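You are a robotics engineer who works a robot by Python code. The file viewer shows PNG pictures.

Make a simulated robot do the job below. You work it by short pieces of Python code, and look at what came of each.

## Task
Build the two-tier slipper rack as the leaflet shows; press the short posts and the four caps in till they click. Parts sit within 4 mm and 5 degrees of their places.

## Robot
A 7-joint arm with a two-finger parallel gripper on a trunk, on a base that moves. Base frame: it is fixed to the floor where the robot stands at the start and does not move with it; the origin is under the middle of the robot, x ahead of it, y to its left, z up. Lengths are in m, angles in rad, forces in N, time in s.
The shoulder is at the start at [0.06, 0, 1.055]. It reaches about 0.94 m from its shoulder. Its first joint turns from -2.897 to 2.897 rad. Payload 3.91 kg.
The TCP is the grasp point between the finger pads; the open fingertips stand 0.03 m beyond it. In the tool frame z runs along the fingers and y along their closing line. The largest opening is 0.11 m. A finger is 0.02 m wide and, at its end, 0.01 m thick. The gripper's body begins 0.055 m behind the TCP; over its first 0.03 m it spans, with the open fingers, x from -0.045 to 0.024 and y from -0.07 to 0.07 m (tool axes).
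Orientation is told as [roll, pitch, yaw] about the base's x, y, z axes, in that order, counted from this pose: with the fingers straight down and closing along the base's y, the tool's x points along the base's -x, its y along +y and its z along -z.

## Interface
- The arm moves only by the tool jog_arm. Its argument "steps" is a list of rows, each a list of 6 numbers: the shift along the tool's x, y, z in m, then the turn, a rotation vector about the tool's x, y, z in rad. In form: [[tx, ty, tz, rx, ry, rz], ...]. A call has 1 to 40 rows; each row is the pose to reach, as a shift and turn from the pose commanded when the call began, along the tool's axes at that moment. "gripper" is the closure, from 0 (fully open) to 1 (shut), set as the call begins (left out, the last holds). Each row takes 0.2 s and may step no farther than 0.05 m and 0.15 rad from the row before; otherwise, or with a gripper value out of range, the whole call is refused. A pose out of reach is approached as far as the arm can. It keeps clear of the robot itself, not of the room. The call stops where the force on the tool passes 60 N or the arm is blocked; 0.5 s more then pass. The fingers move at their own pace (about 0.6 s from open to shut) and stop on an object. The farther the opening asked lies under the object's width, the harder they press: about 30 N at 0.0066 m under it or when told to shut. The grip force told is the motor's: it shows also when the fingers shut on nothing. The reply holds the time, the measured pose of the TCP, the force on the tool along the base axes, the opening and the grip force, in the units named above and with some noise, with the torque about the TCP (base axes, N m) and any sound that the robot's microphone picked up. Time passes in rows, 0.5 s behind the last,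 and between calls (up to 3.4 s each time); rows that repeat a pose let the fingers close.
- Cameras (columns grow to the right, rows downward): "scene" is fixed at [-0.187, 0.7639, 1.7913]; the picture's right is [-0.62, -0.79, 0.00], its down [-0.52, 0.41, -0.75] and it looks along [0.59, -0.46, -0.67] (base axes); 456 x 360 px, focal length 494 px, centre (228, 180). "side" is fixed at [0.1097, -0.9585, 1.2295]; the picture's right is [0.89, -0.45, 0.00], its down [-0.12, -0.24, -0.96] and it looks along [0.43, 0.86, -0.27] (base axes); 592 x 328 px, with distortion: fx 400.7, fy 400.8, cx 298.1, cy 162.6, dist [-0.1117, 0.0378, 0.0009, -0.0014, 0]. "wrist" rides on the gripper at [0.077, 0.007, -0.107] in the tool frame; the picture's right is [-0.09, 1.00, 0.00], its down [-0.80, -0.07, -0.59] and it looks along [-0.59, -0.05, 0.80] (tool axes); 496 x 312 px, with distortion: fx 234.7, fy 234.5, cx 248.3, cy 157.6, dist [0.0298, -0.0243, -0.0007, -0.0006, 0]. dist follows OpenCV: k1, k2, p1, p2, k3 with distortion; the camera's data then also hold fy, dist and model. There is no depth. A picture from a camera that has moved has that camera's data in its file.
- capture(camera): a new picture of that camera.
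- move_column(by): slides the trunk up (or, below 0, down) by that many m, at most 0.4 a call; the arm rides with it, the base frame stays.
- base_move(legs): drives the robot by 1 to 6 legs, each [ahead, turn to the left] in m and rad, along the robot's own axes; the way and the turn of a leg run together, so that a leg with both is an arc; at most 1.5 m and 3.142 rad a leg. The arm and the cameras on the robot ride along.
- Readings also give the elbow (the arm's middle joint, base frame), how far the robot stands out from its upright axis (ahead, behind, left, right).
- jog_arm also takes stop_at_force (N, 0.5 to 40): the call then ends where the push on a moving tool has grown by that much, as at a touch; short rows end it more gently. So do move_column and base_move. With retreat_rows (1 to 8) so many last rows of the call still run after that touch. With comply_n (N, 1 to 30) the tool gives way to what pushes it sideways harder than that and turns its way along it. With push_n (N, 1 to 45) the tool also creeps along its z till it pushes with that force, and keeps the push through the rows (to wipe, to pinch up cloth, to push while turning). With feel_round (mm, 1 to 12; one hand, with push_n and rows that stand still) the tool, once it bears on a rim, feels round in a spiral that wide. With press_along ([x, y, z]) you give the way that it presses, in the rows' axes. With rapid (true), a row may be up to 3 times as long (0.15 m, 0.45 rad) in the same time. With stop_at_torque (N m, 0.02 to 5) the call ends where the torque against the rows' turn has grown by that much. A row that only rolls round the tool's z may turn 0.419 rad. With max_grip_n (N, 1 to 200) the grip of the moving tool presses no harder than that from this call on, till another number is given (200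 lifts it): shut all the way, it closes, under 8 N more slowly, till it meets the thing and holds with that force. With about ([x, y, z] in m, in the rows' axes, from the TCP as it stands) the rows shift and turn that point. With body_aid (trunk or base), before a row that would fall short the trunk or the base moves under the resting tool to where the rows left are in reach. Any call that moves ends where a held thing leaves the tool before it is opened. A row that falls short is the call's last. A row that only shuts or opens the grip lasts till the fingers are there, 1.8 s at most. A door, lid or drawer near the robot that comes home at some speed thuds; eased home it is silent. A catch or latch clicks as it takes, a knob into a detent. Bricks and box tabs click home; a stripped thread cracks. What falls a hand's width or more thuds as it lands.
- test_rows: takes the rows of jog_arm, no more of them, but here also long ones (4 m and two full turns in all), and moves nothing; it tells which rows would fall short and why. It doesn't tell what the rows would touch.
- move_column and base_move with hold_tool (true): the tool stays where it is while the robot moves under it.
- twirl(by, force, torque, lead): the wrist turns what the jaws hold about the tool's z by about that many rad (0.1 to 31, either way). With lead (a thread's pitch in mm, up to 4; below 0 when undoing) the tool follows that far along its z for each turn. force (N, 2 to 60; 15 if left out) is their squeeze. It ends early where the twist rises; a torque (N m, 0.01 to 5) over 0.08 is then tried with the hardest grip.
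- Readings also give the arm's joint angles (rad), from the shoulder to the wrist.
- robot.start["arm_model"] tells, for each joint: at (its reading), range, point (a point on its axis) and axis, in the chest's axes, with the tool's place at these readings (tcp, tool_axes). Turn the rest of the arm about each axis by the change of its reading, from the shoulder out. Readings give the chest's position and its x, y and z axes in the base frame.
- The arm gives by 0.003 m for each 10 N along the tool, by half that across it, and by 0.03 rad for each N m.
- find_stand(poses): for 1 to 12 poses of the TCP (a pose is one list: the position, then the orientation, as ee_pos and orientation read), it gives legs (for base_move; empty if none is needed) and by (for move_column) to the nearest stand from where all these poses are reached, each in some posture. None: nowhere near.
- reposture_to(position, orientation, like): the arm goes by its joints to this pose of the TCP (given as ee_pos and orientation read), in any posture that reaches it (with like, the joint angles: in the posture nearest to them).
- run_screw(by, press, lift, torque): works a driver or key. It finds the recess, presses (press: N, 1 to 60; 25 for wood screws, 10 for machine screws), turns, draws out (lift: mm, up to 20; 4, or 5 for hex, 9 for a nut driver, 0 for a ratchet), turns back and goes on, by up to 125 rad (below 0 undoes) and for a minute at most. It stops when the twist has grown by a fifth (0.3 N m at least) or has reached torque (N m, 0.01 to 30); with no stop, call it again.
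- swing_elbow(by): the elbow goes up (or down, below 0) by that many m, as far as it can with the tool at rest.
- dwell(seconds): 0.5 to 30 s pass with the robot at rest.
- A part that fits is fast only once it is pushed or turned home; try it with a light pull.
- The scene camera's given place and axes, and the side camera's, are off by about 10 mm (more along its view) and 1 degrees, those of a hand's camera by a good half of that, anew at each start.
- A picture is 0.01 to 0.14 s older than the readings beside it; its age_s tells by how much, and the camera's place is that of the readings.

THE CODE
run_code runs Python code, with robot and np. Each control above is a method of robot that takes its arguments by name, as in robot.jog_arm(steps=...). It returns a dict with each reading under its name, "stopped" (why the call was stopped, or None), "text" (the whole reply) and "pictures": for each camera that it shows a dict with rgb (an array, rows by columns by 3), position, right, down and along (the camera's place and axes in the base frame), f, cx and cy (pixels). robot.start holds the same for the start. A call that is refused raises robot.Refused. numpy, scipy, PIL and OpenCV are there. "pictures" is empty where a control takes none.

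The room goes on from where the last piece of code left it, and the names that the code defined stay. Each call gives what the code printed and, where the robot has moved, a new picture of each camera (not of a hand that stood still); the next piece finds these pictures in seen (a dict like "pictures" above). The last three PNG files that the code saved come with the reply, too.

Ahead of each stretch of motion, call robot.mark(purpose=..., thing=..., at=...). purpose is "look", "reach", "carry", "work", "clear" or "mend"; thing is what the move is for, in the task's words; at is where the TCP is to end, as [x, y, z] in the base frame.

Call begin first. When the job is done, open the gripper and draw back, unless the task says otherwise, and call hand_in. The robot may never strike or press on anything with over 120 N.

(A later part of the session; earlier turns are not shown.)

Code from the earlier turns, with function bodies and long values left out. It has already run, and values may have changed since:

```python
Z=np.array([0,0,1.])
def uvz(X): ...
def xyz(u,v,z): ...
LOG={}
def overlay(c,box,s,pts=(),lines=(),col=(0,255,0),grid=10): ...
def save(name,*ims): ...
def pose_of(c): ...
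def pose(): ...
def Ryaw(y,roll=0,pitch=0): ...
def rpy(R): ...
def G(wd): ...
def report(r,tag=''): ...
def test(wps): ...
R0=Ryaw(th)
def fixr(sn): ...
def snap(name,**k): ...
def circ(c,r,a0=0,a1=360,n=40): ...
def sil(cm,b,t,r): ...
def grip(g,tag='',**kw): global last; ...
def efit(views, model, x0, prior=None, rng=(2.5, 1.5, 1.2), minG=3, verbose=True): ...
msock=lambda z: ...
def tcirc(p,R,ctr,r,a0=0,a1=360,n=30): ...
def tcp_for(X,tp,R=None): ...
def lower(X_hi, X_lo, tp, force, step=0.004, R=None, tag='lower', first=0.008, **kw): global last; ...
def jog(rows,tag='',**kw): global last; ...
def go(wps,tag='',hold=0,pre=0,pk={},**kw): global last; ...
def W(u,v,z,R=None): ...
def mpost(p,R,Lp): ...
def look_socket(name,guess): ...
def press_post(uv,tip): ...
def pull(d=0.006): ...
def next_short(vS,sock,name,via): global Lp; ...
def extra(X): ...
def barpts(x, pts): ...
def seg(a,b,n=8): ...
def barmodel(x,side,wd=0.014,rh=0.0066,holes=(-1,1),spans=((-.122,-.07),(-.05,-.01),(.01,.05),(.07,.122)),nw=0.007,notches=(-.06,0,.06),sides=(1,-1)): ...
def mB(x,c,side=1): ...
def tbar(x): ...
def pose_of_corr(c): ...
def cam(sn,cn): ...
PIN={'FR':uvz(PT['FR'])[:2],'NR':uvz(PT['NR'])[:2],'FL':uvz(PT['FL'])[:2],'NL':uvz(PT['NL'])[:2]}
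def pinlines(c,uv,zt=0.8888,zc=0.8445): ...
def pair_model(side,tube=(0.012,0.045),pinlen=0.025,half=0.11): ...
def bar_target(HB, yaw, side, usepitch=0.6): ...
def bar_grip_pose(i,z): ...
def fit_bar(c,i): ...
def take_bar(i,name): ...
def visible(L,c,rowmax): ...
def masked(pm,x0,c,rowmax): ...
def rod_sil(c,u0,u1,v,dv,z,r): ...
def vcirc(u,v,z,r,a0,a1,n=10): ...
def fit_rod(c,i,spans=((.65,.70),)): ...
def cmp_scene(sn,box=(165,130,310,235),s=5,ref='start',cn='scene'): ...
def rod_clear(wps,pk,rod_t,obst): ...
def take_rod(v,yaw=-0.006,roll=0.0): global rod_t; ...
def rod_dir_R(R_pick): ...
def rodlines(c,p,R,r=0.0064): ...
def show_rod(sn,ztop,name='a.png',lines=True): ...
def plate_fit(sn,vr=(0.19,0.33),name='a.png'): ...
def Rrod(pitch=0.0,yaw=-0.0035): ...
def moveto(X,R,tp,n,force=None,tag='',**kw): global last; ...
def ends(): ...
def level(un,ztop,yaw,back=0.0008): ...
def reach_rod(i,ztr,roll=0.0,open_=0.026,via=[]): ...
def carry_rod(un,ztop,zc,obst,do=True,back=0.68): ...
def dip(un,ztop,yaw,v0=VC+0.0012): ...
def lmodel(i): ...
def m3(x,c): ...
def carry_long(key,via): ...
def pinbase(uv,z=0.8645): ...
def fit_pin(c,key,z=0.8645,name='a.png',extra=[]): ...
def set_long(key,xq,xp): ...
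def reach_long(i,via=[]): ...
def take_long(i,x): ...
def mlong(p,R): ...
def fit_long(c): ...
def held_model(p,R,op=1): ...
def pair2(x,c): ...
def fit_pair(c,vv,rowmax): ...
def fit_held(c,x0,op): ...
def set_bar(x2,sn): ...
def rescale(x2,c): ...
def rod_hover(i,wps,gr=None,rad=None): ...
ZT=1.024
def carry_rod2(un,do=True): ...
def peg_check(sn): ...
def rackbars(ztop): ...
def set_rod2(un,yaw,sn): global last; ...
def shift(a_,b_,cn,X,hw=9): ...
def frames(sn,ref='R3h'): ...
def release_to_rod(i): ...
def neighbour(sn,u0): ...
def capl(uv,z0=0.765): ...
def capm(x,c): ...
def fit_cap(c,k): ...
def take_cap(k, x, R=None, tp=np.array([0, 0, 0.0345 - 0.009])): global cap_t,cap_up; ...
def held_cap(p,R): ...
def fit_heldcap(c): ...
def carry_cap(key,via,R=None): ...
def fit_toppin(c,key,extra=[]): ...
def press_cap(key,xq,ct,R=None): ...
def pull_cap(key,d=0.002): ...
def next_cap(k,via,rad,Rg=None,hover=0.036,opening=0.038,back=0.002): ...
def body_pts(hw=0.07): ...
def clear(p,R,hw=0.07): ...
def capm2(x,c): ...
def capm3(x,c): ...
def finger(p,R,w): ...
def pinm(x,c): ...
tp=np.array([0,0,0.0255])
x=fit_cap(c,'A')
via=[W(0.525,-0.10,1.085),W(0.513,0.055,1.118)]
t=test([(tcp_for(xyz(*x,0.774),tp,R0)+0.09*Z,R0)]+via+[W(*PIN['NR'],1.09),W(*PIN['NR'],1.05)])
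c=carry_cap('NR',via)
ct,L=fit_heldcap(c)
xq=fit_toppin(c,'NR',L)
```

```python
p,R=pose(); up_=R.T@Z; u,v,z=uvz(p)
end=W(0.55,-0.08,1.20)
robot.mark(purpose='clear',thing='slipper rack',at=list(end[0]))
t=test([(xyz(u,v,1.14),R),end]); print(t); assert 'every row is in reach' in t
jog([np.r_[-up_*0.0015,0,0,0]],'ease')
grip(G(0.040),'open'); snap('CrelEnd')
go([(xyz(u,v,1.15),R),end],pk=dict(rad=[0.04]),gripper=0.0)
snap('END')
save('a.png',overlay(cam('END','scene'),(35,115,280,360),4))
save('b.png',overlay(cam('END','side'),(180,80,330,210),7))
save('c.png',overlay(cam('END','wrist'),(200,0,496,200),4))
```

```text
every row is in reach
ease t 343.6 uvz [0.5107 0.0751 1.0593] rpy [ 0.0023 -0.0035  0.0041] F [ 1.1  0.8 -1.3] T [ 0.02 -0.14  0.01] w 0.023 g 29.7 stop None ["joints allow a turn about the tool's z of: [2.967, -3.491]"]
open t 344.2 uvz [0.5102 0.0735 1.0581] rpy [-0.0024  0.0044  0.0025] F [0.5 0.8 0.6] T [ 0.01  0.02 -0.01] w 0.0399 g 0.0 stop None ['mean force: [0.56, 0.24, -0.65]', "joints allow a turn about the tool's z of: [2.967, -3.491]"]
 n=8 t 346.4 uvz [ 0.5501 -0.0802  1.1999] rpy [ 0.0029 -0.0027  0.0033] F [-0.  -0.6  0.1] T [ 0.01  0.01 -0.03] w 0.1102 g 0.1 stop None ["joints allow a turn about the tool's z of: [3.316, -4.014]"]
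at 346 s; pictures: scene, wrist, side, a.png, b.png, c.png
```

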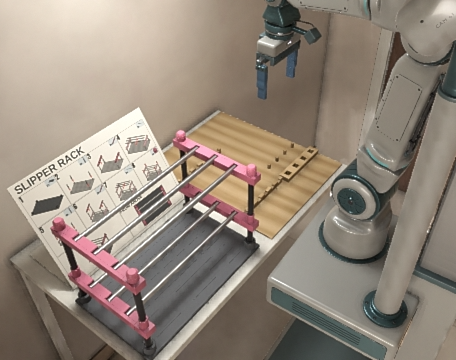

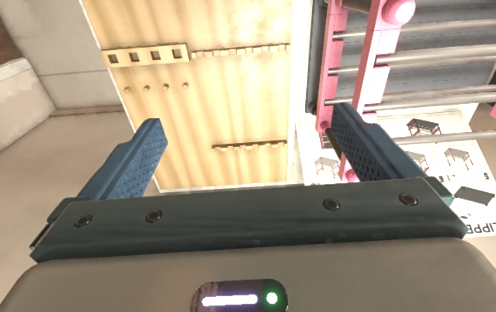

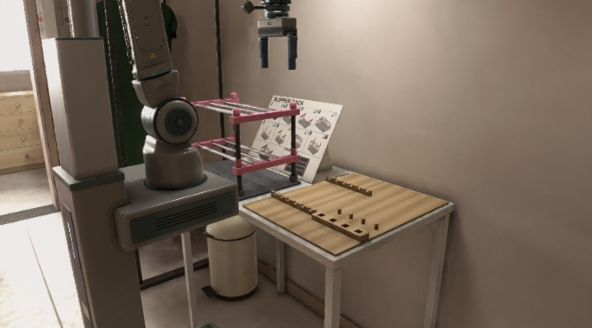

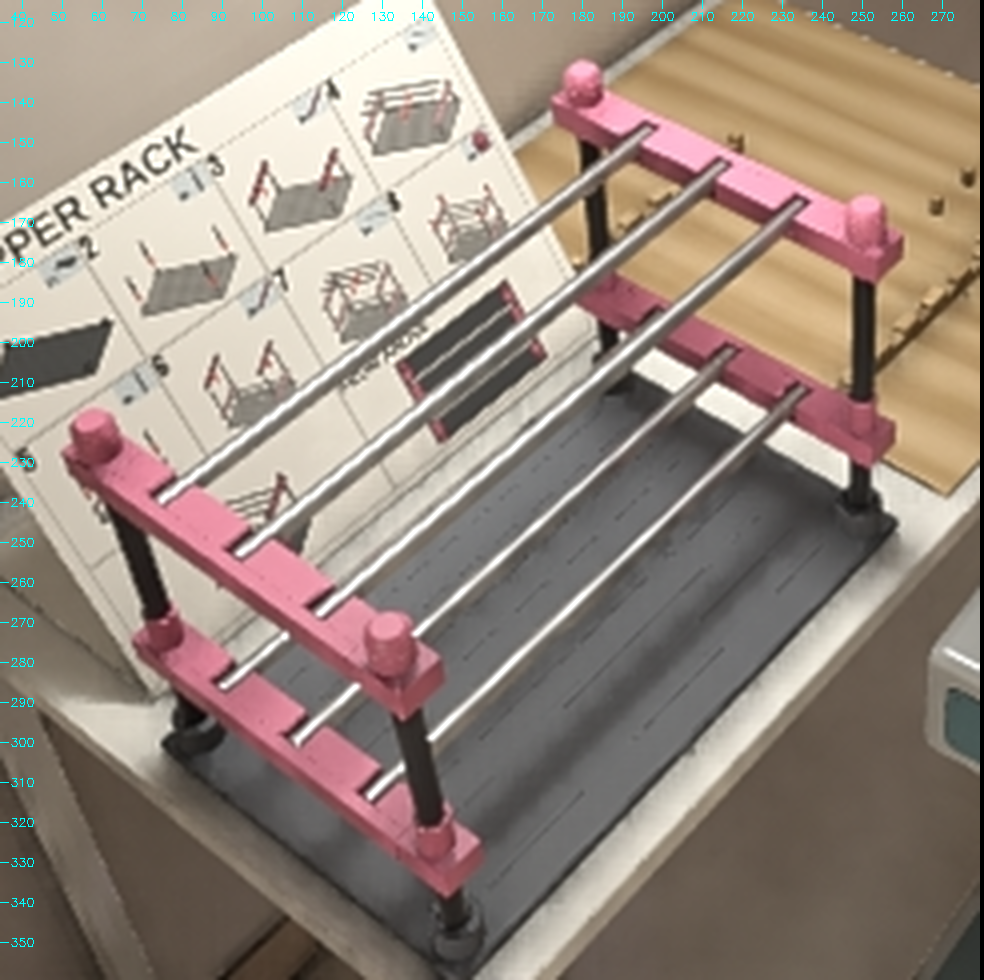

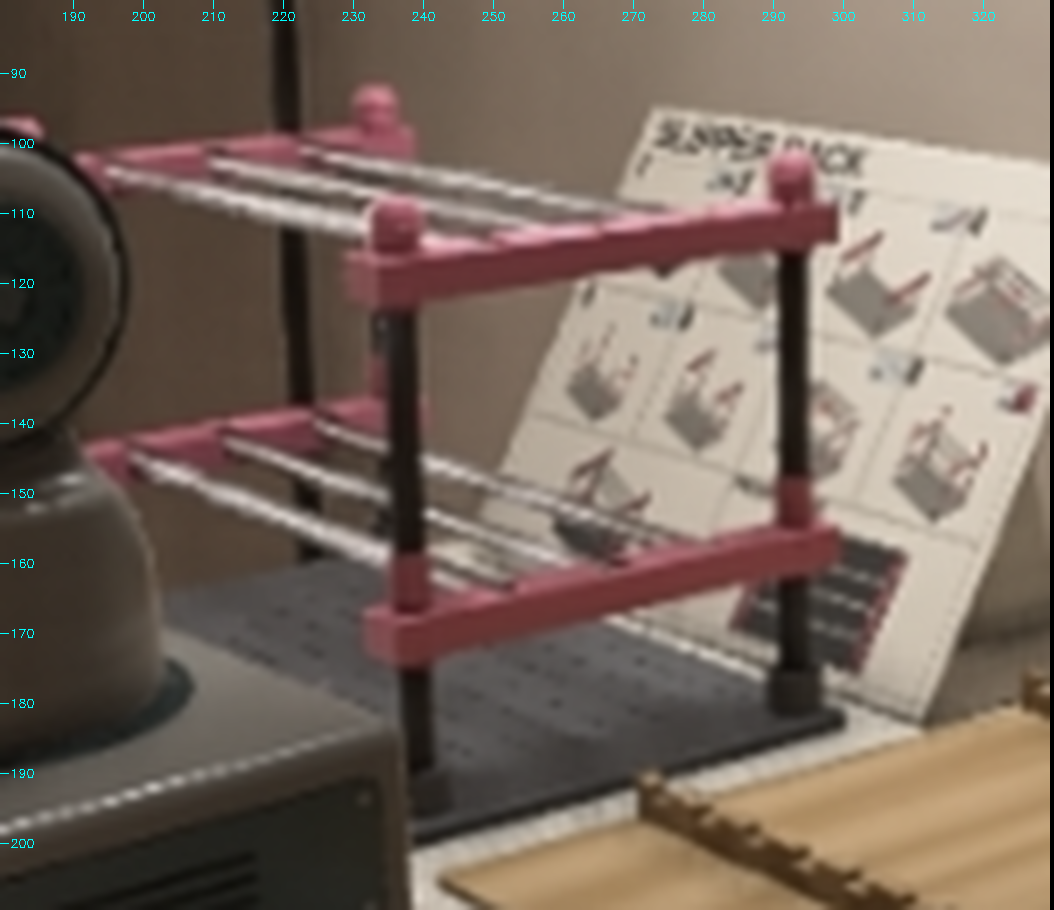

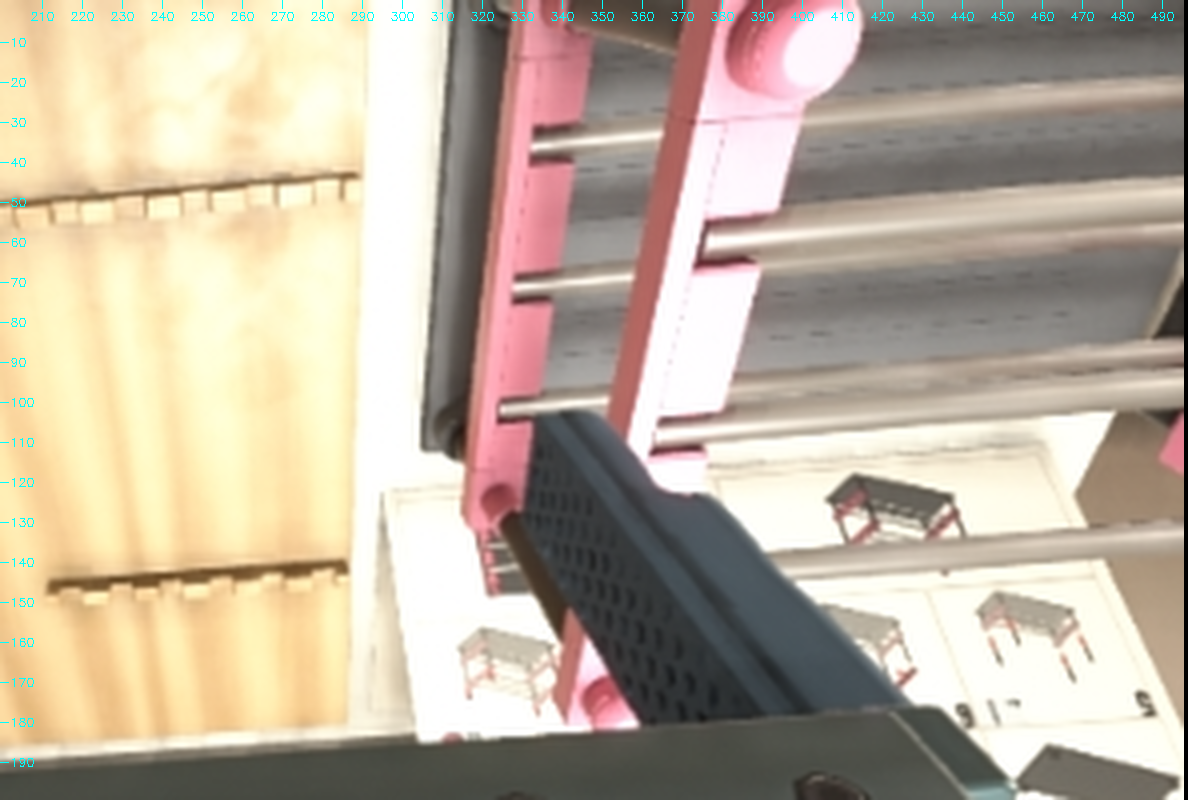

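```python
snap('END2')
cs,cd=cam('END2','scene'),cam('END2','side')
def capz(x,c):
    X=xyz(x[0],x[1],x[2]); d=uvz(c['position']-X); ac=np.degrees(np.arctan2(d[1],d[0]))
    L=[circ(X+0.023*Z,.008,ac+100,ac+260,12),circ(X,.012,ac-60,ac+60,10)]
    for sg in (1,-1):
        a=np.radians(ac+sg*88); q=xyz(x[0]+.012*np.cos(a),x[1]+.012*np.sin(a),x[2]); L.append(seg(q+0.003*Z,q+0.015*Z,8))
    return L
Ls=[];Ld=[]
for k in PIN:
    cams=[cs] if k=='NL' else [cs,cd]
    xx=efit(cams,capz,[*PIN[k],ZT],[.003,.003,.005],rng=(1.5,1.2,1.0)); print(k,np.round((np.array(xx)-[*PIN[k],ZT])*1000,1))
    Ls+=capz([*PIN[k],ZT],cs); Ld+=capz([*PIN[k],ZT],cd)
try: frames('END2')
except Exception as e: print(e)
save('a.png',overlay(cs,(35,115,280,360),4,lines=Ls))
save('b.png',overlay(cd,(180,80,330,210),7,lines=Ld))
print(list(LOG)[:5])
n0=list(LOG)[0]
save('c.png',overlay(cam(n0,'side'),(180,80,470,300),3),overlay(cd,(180,80,470,300),3))
```

```text
efit [0.7309 0.0742 1.0269] n 64 / 76 rms px 0.29
FR [-0.1 -0.2  2.9]
efit [0.5108 0.0735 1.0258] n 65 / 76 rms px 0.31
NR [-0.1 -1.4  1.8]
efit [0.732  0.4553 1.0262] n 70 / 76 rms px 0.31
FL [0.2 0.7 2.2]
efit [0.513  0.4539 1.023 ] n 36 / 38 rms px 0.39
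NL [ 1.2 -1.2 -1. ]
bar shifts px {'FR': array([ 0.39, -0.38], dtype=float32), 'NR': array([-0.39, -1.51], dtype=float32), 'FL': array([-3.39, -3.86], dtype=float32), 'NL': array([ 0.88, -1.11], dtype=float32)}
['start', 'base', 'S1h', 'S1o', 'S1g']
at 346 s; pictures: a.png, b.png, c.png
```

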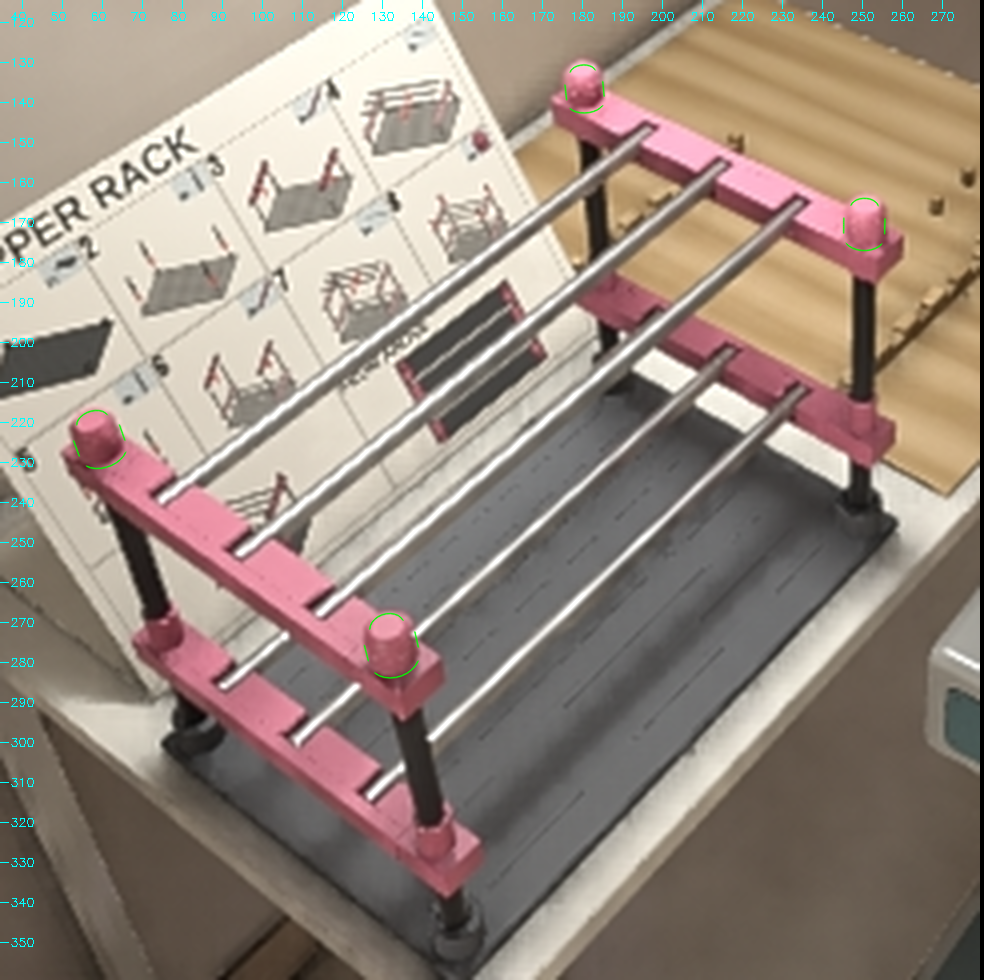

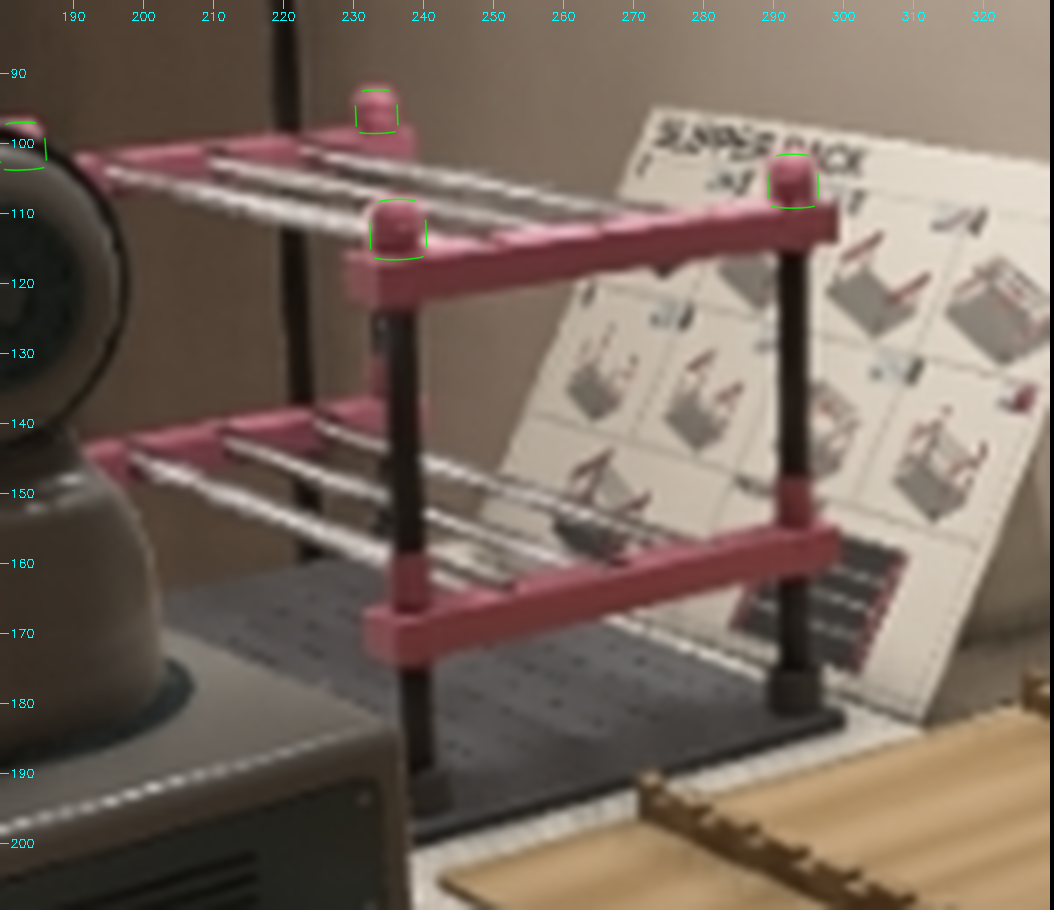

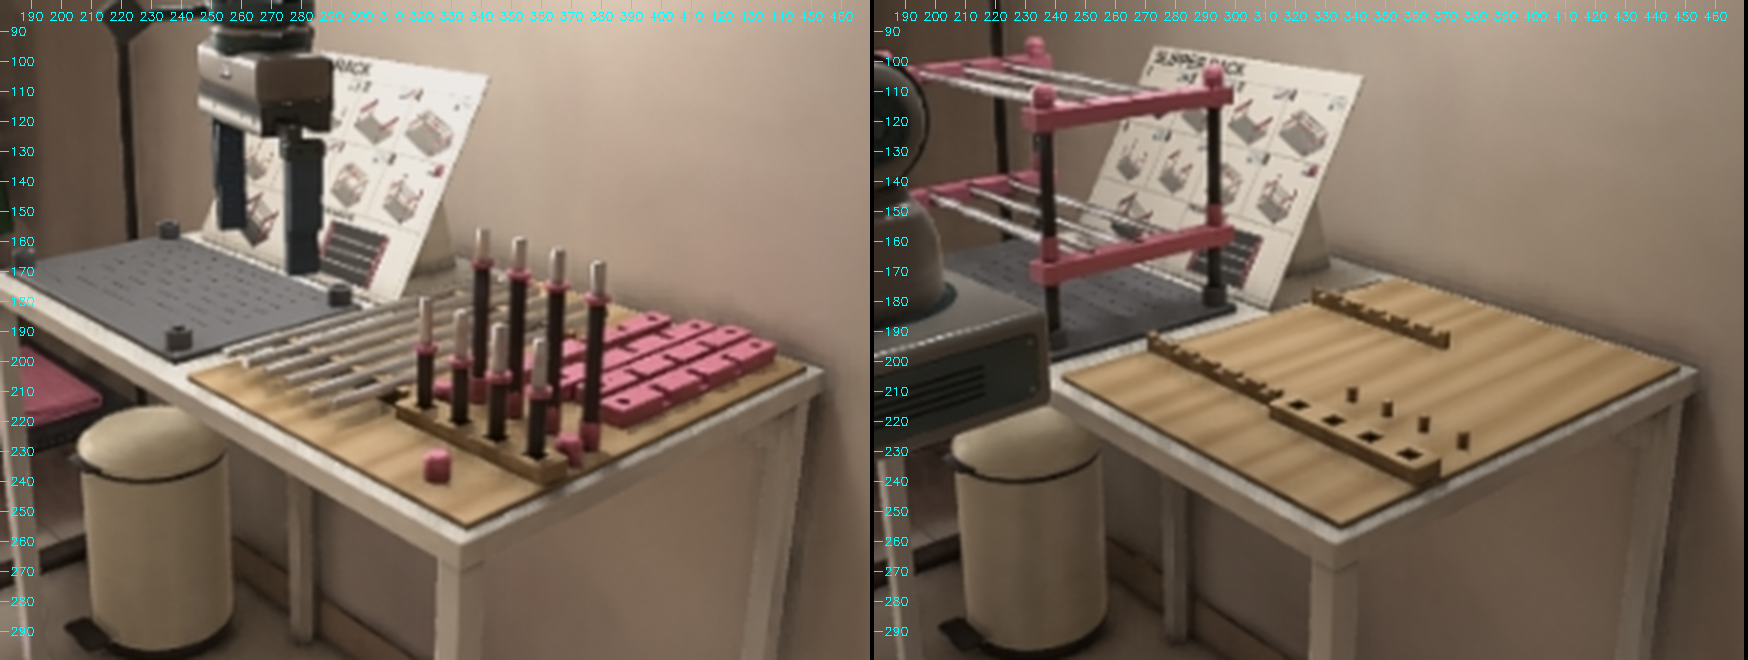

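Request:
hand_in()

```text
Handed in.
```

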